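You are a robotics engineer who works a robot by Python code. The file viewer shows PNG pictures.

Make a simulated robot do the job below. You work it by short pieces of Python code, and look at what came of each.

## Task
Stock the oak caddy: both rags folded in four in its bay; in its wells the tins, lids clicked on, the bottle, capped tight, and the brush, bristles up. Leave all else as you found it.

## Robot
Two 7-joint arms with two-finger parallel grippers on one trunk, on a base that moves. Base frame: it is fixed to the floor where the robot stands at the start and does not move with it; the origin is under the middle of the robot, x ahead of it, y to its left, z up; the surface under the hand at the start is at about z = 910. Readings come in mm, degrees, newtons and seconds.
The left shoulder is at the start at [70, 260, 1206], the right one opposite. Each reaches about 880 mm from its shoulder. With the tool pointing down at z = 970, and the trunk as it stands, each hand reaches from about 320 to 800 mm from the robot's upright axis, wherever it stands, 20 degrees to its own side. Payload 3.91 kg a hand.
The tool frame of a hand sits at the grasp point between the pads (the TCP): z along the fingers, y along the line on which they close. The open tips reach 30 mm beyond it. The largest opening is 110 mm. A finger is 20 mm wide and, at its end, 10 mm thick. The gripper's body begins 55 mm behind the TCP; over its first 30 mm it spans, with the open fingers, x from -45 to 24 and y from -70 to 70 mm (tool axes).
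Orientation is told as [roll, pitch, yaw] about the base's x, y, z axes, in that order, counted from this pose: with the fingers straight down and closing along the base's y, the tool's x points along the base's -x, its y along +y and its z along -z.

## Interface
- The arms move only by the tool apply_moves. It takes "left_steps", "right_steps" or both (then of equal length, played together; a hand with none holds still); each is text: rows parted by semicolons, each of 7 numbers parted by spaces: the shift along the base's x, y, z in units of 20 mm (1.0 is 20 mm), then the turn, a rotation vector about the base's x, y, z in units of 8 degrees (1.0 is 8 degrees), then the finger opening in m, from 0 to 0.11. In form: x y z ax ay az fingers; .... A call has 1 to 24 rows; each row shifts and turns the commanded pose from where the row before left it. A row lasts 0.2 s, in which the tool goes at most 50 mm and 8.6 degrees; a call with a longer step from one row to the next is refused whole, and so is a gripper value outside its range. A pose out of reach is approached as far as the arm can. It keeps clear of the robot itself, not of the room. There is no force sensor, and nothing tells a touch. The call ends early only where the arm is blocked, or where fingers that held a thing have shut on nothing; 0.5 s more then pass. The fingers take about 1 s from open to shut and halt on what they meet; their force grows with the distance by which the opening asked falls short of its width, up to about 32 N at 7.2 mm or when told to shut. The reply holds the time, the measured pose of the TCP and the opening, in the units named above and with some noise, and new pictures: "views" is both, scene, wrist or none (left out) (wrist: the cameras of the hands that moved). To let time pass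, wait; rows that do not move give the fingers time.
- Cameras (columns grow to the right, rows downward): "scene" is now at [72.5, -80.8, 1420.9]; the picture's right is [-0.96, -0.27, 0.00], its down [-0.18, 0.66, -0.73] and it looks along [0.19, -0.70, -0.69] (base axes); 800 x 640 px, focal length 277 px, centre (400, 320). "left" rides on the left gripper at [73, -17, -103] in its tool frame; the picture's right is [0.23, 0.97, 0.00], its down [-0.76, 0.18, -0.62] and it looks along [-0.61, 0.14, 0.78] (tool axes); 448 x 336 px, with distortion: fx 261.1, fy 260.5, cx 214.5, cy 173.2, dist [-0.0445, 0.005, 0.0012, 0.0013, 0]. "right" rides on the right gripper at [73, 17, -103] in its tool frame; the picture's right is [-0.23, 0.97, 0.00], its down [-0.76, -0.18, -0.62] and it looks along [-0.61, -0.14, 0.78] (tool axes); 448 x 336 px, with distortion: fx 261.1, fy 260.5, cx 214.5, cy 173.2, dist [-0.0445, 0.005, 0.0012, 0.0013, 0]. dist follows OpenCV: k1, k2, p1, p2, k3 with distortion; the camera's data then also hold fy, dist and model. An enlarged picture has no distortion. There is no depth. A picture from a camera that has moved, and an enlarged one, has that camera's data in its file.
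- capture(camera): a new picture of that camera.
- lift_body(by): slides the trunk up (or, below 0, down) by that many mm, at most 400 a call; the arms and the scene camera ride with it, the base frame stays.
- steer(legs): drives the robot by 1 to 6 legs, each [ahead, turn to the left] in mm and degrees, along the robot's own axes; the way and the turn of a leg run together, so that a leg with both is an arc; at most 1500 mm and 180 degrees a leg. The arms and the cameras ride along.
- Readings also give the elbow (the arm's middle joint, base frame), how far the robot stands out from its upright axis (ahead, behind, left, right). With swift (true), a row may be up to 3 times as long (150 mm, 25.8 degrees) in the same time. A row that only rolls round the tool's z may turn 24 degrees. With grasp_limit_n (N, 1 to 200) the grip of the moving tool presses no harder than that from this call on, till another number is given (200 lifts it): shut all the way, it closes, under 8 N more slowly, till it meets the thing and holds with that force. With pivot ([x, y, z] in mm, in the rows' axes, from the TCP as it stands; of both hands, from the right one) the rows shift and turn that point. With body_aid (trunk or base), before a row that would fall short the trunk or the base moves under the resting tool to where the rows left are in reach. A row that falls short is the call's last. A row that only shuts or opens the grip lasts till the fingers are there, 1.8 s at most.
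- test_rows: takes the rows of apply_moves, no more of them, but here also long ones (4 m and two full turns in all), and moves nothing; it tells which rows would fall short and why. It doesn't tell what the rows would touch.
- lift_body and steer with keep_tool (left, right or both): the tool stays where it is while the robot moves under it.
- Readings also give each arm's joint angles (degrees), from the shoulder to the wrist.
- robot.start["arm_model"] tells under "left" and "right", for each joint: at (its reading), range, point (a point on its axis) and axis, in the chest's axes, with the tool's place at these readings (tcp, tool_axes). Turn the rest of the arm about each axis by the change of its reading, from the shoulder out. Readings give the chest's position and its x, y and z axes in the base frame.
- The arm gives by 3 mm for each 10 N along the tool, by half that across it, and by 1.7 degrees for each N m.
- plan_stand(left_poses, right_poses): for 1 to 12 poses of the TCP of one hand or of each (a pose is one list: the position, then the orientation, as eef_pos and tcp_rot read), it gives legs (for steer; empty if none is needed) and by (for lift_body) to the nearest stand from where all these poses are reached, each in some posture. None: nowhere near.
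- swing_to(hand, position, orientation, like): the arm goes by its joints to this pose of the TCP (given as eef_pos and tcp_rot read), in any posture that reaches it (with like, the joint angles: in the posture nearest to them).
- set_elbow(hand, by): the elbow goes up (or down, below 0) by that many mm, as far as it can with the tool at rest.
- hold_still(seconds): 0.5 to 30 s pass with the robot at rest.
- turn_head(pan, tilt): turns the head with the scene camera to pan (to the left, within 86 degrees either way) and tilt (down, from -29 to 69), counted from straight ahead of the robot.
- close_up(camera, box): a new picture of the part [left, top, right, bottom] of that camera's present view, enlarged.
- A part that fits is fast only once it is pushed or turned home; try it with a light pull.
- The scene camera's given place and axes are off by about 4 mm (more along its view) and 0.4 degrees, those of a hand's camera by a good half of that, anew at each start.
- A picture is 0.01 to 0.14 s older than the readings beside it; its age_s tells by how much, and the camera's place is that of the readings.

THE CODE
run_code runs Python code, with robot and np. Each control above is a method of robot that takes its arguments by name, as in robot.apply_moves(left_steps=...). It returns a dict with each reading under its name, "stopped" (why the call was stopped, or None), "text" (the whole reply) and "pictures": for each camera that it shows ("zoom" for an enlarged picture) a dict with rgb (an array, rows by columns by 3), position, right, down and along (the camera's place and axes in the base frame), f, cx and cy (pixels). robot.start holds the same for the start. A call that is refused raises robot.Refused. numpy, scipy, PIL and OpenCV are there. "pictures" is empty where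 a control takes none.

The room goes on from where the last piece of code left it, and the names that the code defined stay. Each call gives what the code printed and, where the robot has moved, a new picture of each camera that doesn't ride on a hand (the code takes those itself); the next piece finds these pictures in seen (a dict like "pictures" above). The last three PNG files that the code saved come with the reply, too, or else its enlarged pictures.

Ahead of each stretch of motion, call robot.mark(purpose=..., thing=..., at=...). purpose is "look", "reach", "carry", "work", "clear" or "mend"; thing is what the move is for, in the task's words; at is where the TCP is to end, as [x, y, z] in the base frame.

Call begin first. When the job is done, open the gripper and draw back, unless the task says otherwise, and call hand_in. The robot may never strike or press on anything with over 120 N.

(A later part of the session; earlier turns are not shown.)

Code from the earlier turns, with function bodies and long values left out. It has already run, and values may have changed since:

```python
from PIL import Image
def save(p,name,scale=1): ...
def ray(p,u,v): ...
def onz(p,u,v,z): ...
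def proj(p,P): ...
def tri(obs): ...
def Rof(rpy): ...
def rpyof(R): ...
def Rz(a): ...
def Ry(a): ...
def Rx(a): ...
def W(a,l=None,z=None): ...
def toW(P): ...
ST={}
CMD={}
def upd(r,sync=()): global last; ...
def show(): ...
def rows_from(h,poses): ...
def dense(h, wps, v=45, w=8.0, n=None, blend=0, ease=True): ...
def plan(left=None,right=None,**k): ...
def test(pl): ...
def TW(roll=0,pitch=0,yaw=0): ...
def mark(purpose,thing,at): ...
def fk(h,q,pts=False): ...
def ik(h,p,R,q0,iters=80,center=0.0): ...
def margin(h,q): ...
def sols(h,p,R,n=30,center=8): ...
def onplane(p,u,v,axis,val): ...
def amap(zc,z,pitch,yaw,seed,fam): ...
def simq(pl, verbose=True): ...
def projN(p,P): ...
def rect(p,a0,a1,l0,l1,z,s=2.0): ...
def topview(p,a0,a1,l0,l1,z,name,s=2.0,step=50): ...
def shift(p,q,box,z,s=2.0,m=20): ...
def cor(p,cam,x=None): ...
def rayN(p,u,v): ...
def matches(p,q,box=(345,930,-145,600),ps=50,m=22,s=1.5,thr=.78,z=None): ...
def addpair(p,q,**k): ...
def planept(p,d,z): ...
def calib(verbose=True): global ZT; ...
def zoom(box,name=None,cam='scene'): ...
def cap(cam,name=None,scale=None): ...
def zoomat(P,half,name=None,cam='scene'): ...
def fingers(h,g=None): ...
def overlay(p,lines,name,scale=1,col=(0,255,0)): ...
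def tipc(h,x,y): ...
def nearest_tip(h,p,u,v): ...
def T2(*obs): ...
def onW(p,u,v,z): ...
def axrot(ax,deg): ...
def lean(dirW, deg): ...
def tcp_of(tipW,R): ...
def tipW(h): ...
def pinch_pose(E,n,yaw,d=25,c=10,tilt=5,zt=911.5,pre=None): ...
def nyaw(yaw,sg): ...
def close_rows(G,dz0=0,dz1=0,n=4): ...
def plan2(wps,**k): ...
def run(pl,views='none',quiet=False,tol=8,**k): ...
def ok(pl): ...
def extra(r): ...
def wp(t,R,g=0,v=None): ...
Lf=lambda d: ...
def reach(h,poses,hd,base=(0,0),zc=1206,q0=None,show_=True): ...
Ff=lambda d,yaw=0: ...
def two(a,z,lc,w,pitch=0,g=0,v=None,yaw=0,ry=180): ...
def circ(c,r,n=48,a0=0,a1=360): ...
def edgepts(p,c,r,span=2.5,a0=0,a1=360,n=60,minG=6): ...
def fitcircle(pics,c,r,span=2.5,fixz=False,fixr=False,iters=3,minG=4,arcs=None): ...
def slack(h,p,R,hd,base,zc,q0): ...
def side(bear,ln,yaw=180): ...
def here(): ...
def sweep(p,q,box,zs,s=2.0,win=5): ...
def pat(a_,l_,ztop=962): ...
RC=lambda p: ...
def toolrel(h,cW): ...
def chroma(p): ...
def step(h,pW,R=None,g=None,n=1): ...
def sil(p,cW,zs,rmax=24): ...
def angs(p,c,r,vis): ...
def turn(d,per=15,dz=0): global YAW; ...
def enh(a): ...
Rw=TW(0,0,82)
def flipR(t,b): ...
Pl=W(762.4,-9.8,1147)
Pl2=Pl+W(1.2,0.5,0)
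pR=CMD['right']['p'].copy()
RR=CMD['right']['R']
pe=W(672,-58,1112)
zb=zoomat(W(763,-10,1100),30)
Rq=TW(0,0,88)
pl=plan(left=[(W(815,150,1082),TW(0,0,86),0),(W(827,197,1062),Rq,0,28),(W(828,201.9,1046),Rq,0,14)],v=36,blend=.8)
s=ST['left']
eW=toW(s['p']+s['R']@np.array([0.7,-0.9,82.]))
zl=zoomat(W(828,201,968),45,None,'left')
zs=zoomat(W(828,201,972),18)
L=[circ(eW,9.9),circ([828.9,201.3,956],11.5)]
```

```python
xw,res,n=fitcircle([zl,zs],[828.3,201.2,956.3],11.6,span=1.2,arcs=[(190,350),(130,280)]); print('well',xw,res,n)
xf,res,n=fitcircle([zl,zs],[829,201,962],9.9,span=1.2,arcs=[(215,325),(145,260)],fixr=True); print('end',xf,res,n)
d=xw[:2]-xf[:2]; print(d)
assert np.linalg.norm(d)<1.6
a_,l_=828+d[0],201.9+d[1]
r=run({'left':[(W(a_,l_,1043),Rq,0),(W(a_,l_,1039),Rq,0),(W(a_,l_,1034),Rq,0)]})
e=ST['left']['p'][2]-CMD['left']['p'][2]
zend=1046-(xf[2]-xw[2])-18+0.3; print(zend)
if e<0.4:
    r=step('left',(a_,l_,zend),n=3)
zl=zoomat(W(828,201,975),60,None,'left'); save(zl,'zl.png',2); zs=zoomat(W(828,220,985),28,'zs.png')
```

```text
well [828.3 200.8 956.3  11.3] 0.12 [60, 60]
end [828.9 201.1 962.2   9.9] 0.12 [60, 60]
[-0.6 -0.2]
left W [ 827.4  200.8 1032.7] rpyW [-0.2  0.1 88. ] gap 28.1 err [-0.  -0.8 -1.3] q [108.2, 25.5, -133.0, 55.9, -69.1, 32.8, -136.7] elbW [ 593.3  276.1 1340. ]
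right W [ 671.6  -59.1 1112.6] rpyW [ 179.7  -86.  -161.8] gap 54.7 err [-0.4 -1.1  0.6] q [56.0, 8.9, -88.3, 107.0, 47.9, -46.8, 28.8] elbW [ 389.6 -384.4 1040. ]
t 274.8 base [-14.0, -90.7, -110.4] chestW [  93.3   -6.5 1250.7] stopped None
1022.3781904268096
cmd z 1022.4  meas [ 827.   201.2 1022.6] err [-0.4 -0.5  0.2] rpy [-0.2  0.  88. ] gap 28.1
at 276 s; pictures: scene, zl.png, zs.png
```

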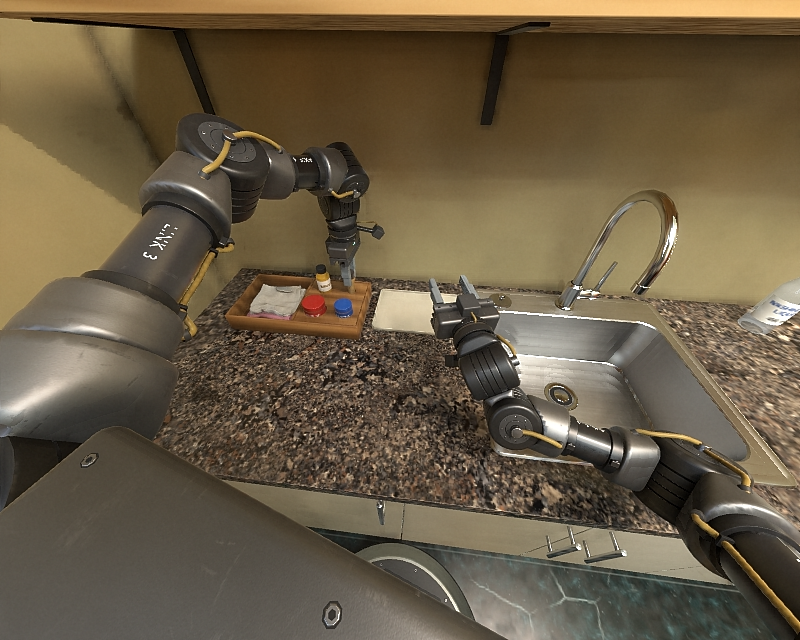

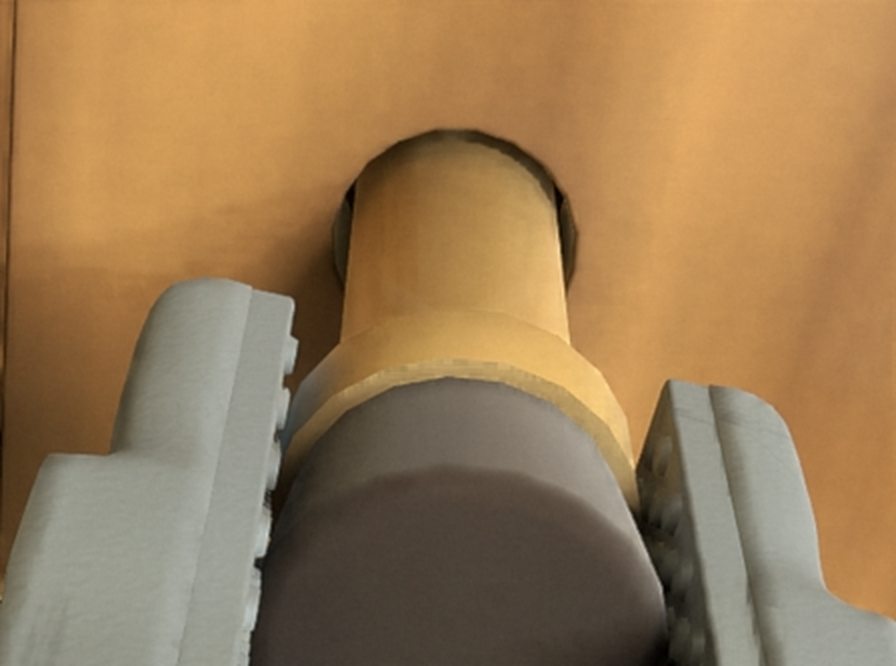

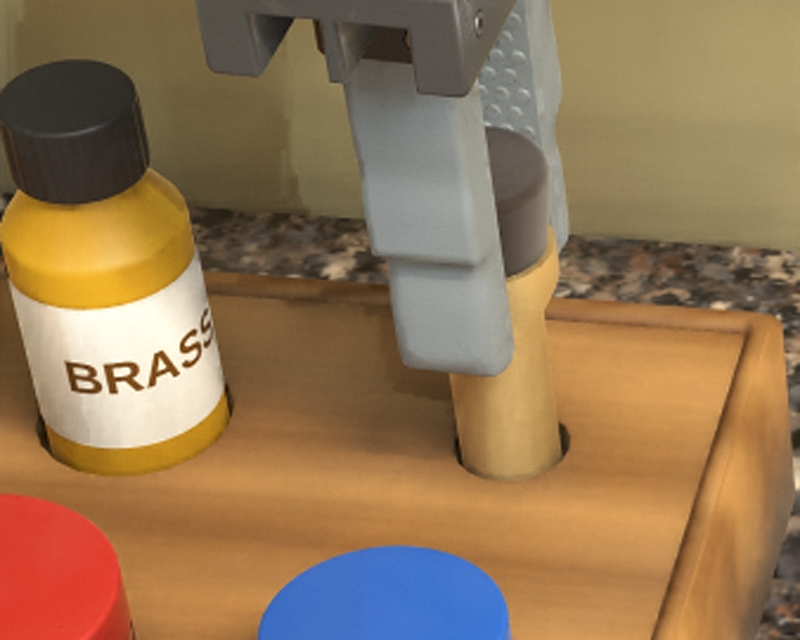

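```python
pe=W(690,150,1115)
mark('clear','brush',pe)
p0=CMD['left']['p'].copy(); CMD['left']['g']=56
pl=plan(left=[(p0+[0,0,52],Rq,56,22),(pe,Rq,56)],v=34,blend=.5)
pl['left']=[(p0,Rq,56)]+pl['left']
if ok(pl): r=run(pl)
z1=zoomat(W(780,325,965),85,'z1.png'); z2=zoomat(W(790,238,985),45,'z2.png'); pl_=cap('left','pl.png')
```

```text
every row is in reach
left W [ 690.   149.2 1114.7] rpyW [-0.3  0.  88.1] gap 56.0 err [-0.  -0.8 -0.3] q [123.8, 35.2, -121.6, 99.7, -74.8, 24.6, -106.7] elbW [ 547.5  344.1 1417. ]
right W [ 671.8  -59.4 1112.6] rpyW [ 179.8  -86.  -161.9] gap 54.7 err [-0.2 -1.4  0.6] q [56.0, 8.9, -88.3, 107.0, 47.9, -46.9, 28.8] elbW [ 389.6 -384.4 1039. ]
t 278.3 base [-14.0, -90.7, -110.4] chestW [  93.4   -6.7 1250.2] stopped None
at 278 s; pictures: scene, z1.png, z2.png, pl.png
```

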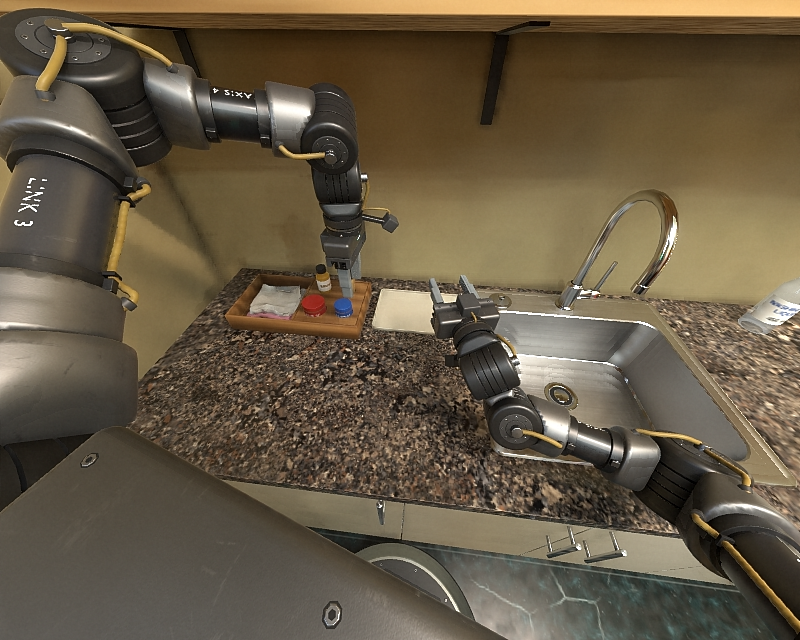

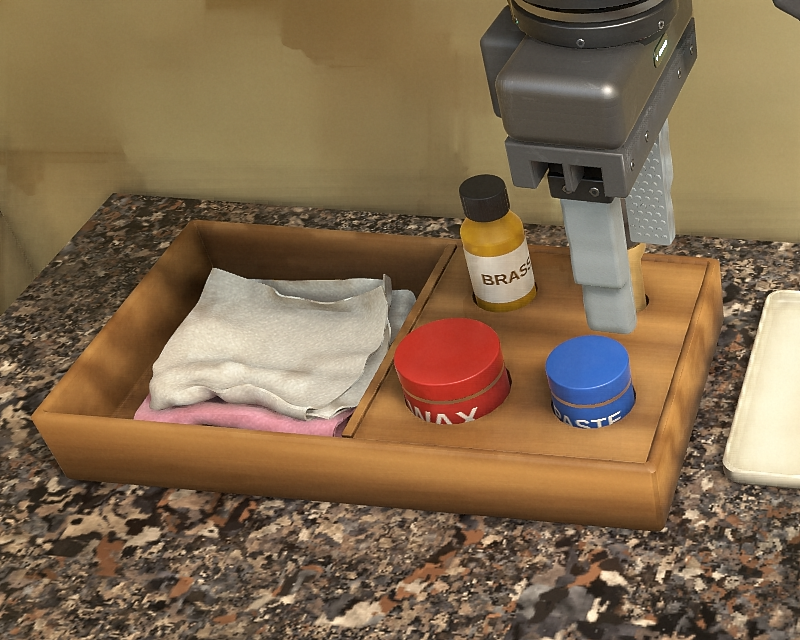

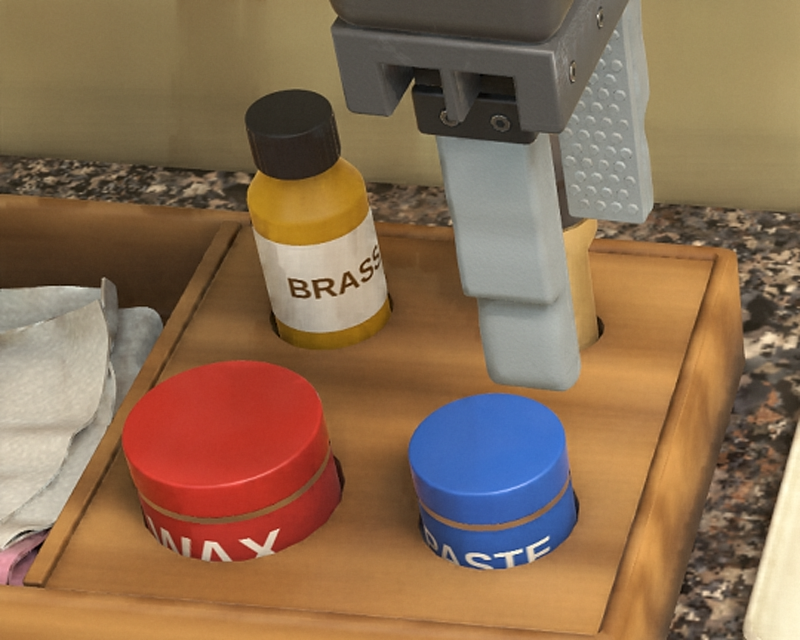

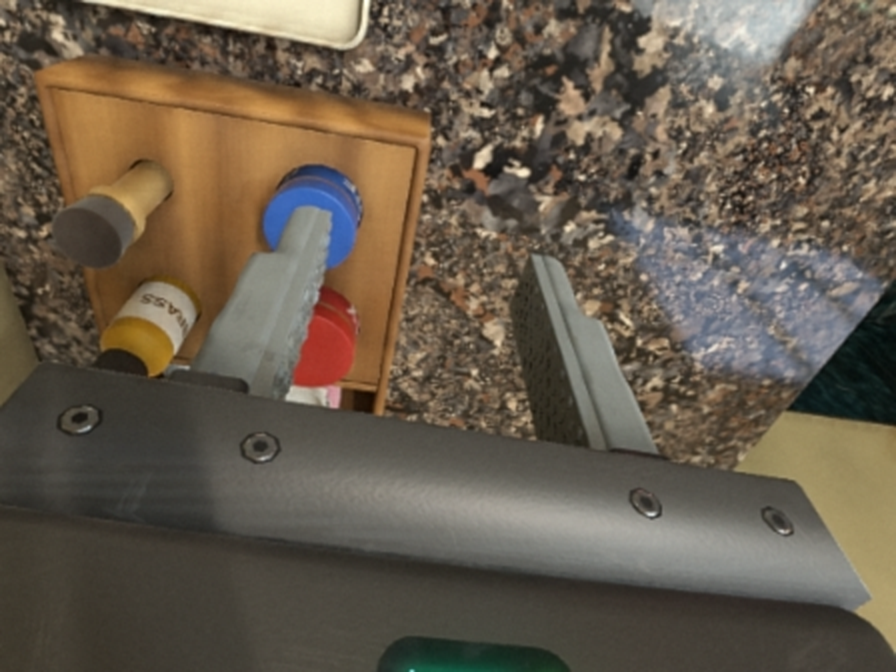

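```python
a=robot.start['pictures']['scene']['rgb']; b=cap('scene')['rgb']
Image.fromarray(np.hstack([a,b])).save('cmp.png')
zb=zoomat(W(828,201,990),70,None,'left'); save(zb,'zb.png',2)
print(fitcircle([zb],[828.3,200.8,1022],14.5,span=3,fixr=True))
z3=zoomat(W(775,410,945),45,'z3.png')
```

```text
(array([ 827.8,  200. , 1023.4,   14.5]), 0.17, [57])
at 278 s; pictures: cmp.png, zb.png, z3.png
```

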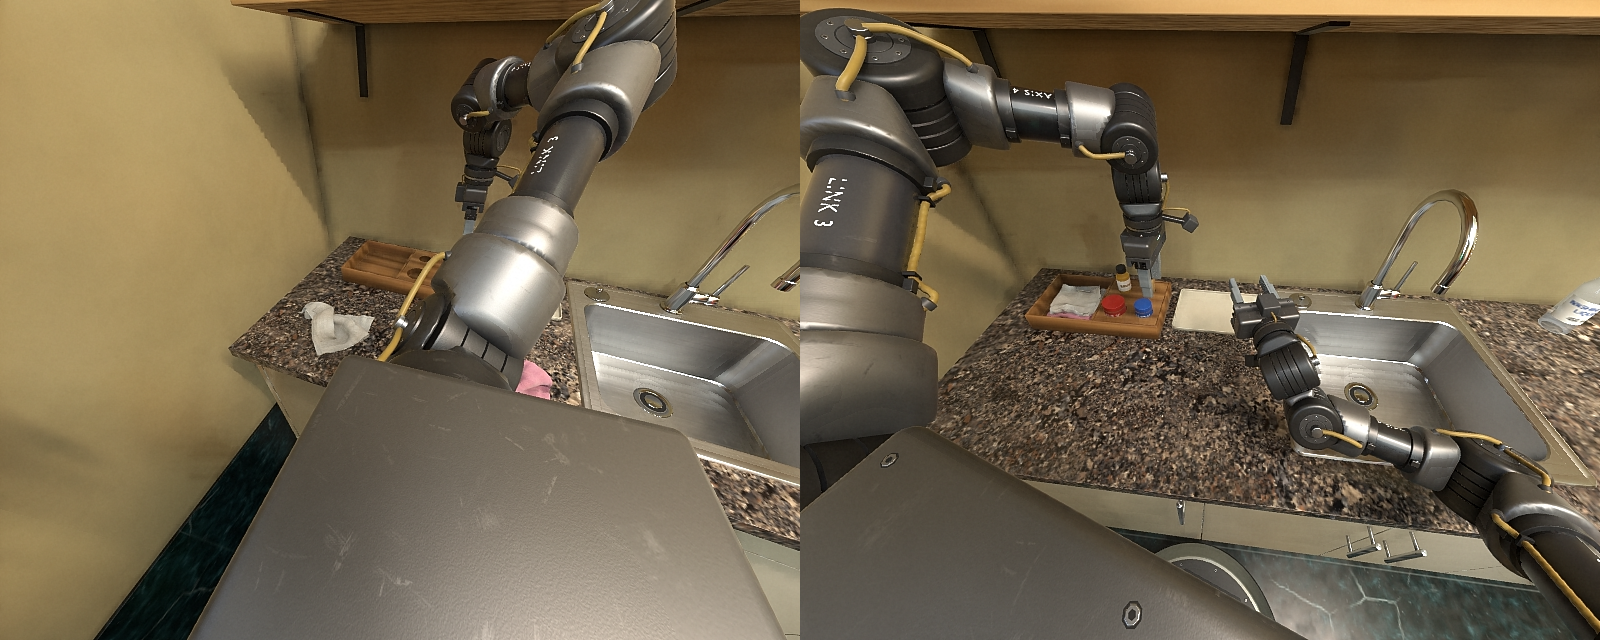

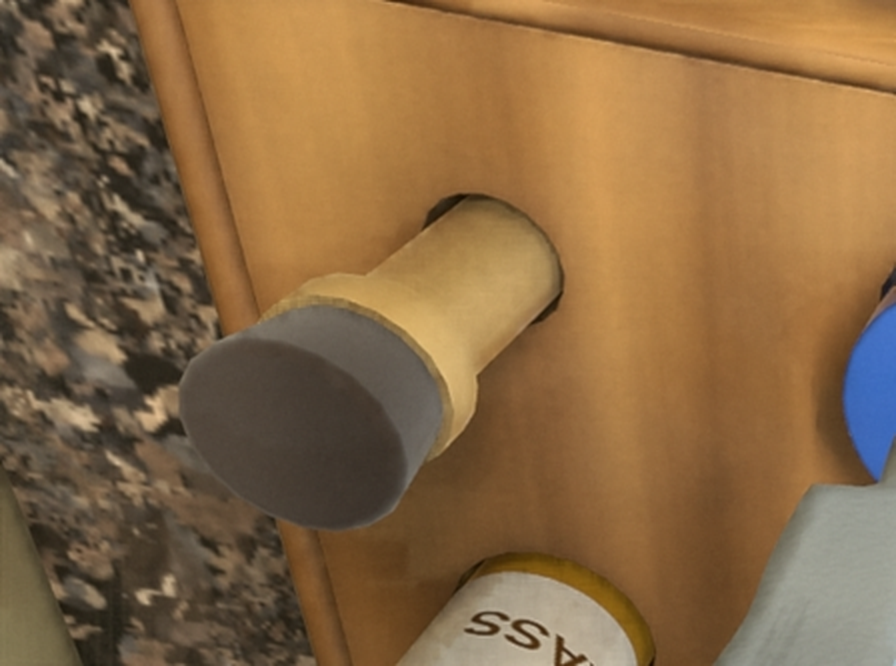

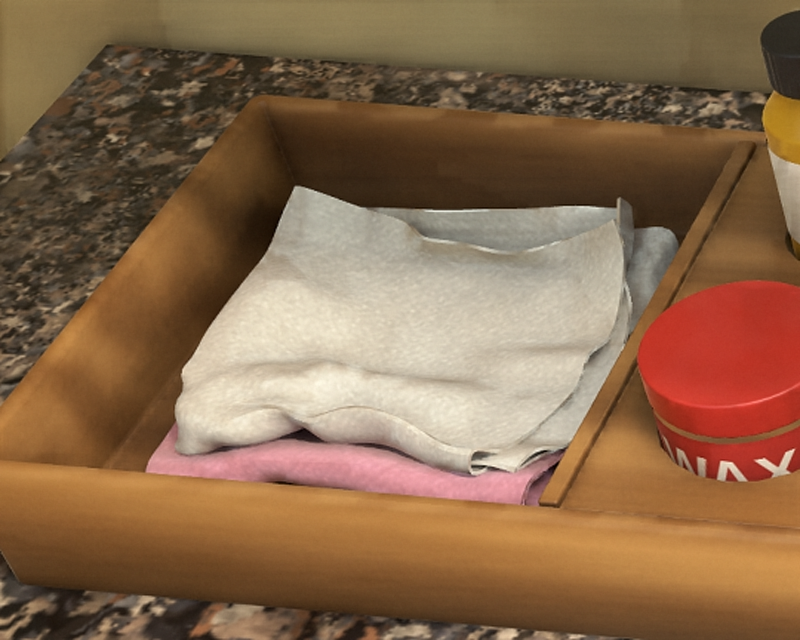

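Request:
hand_in()

```text
Handed in.
```

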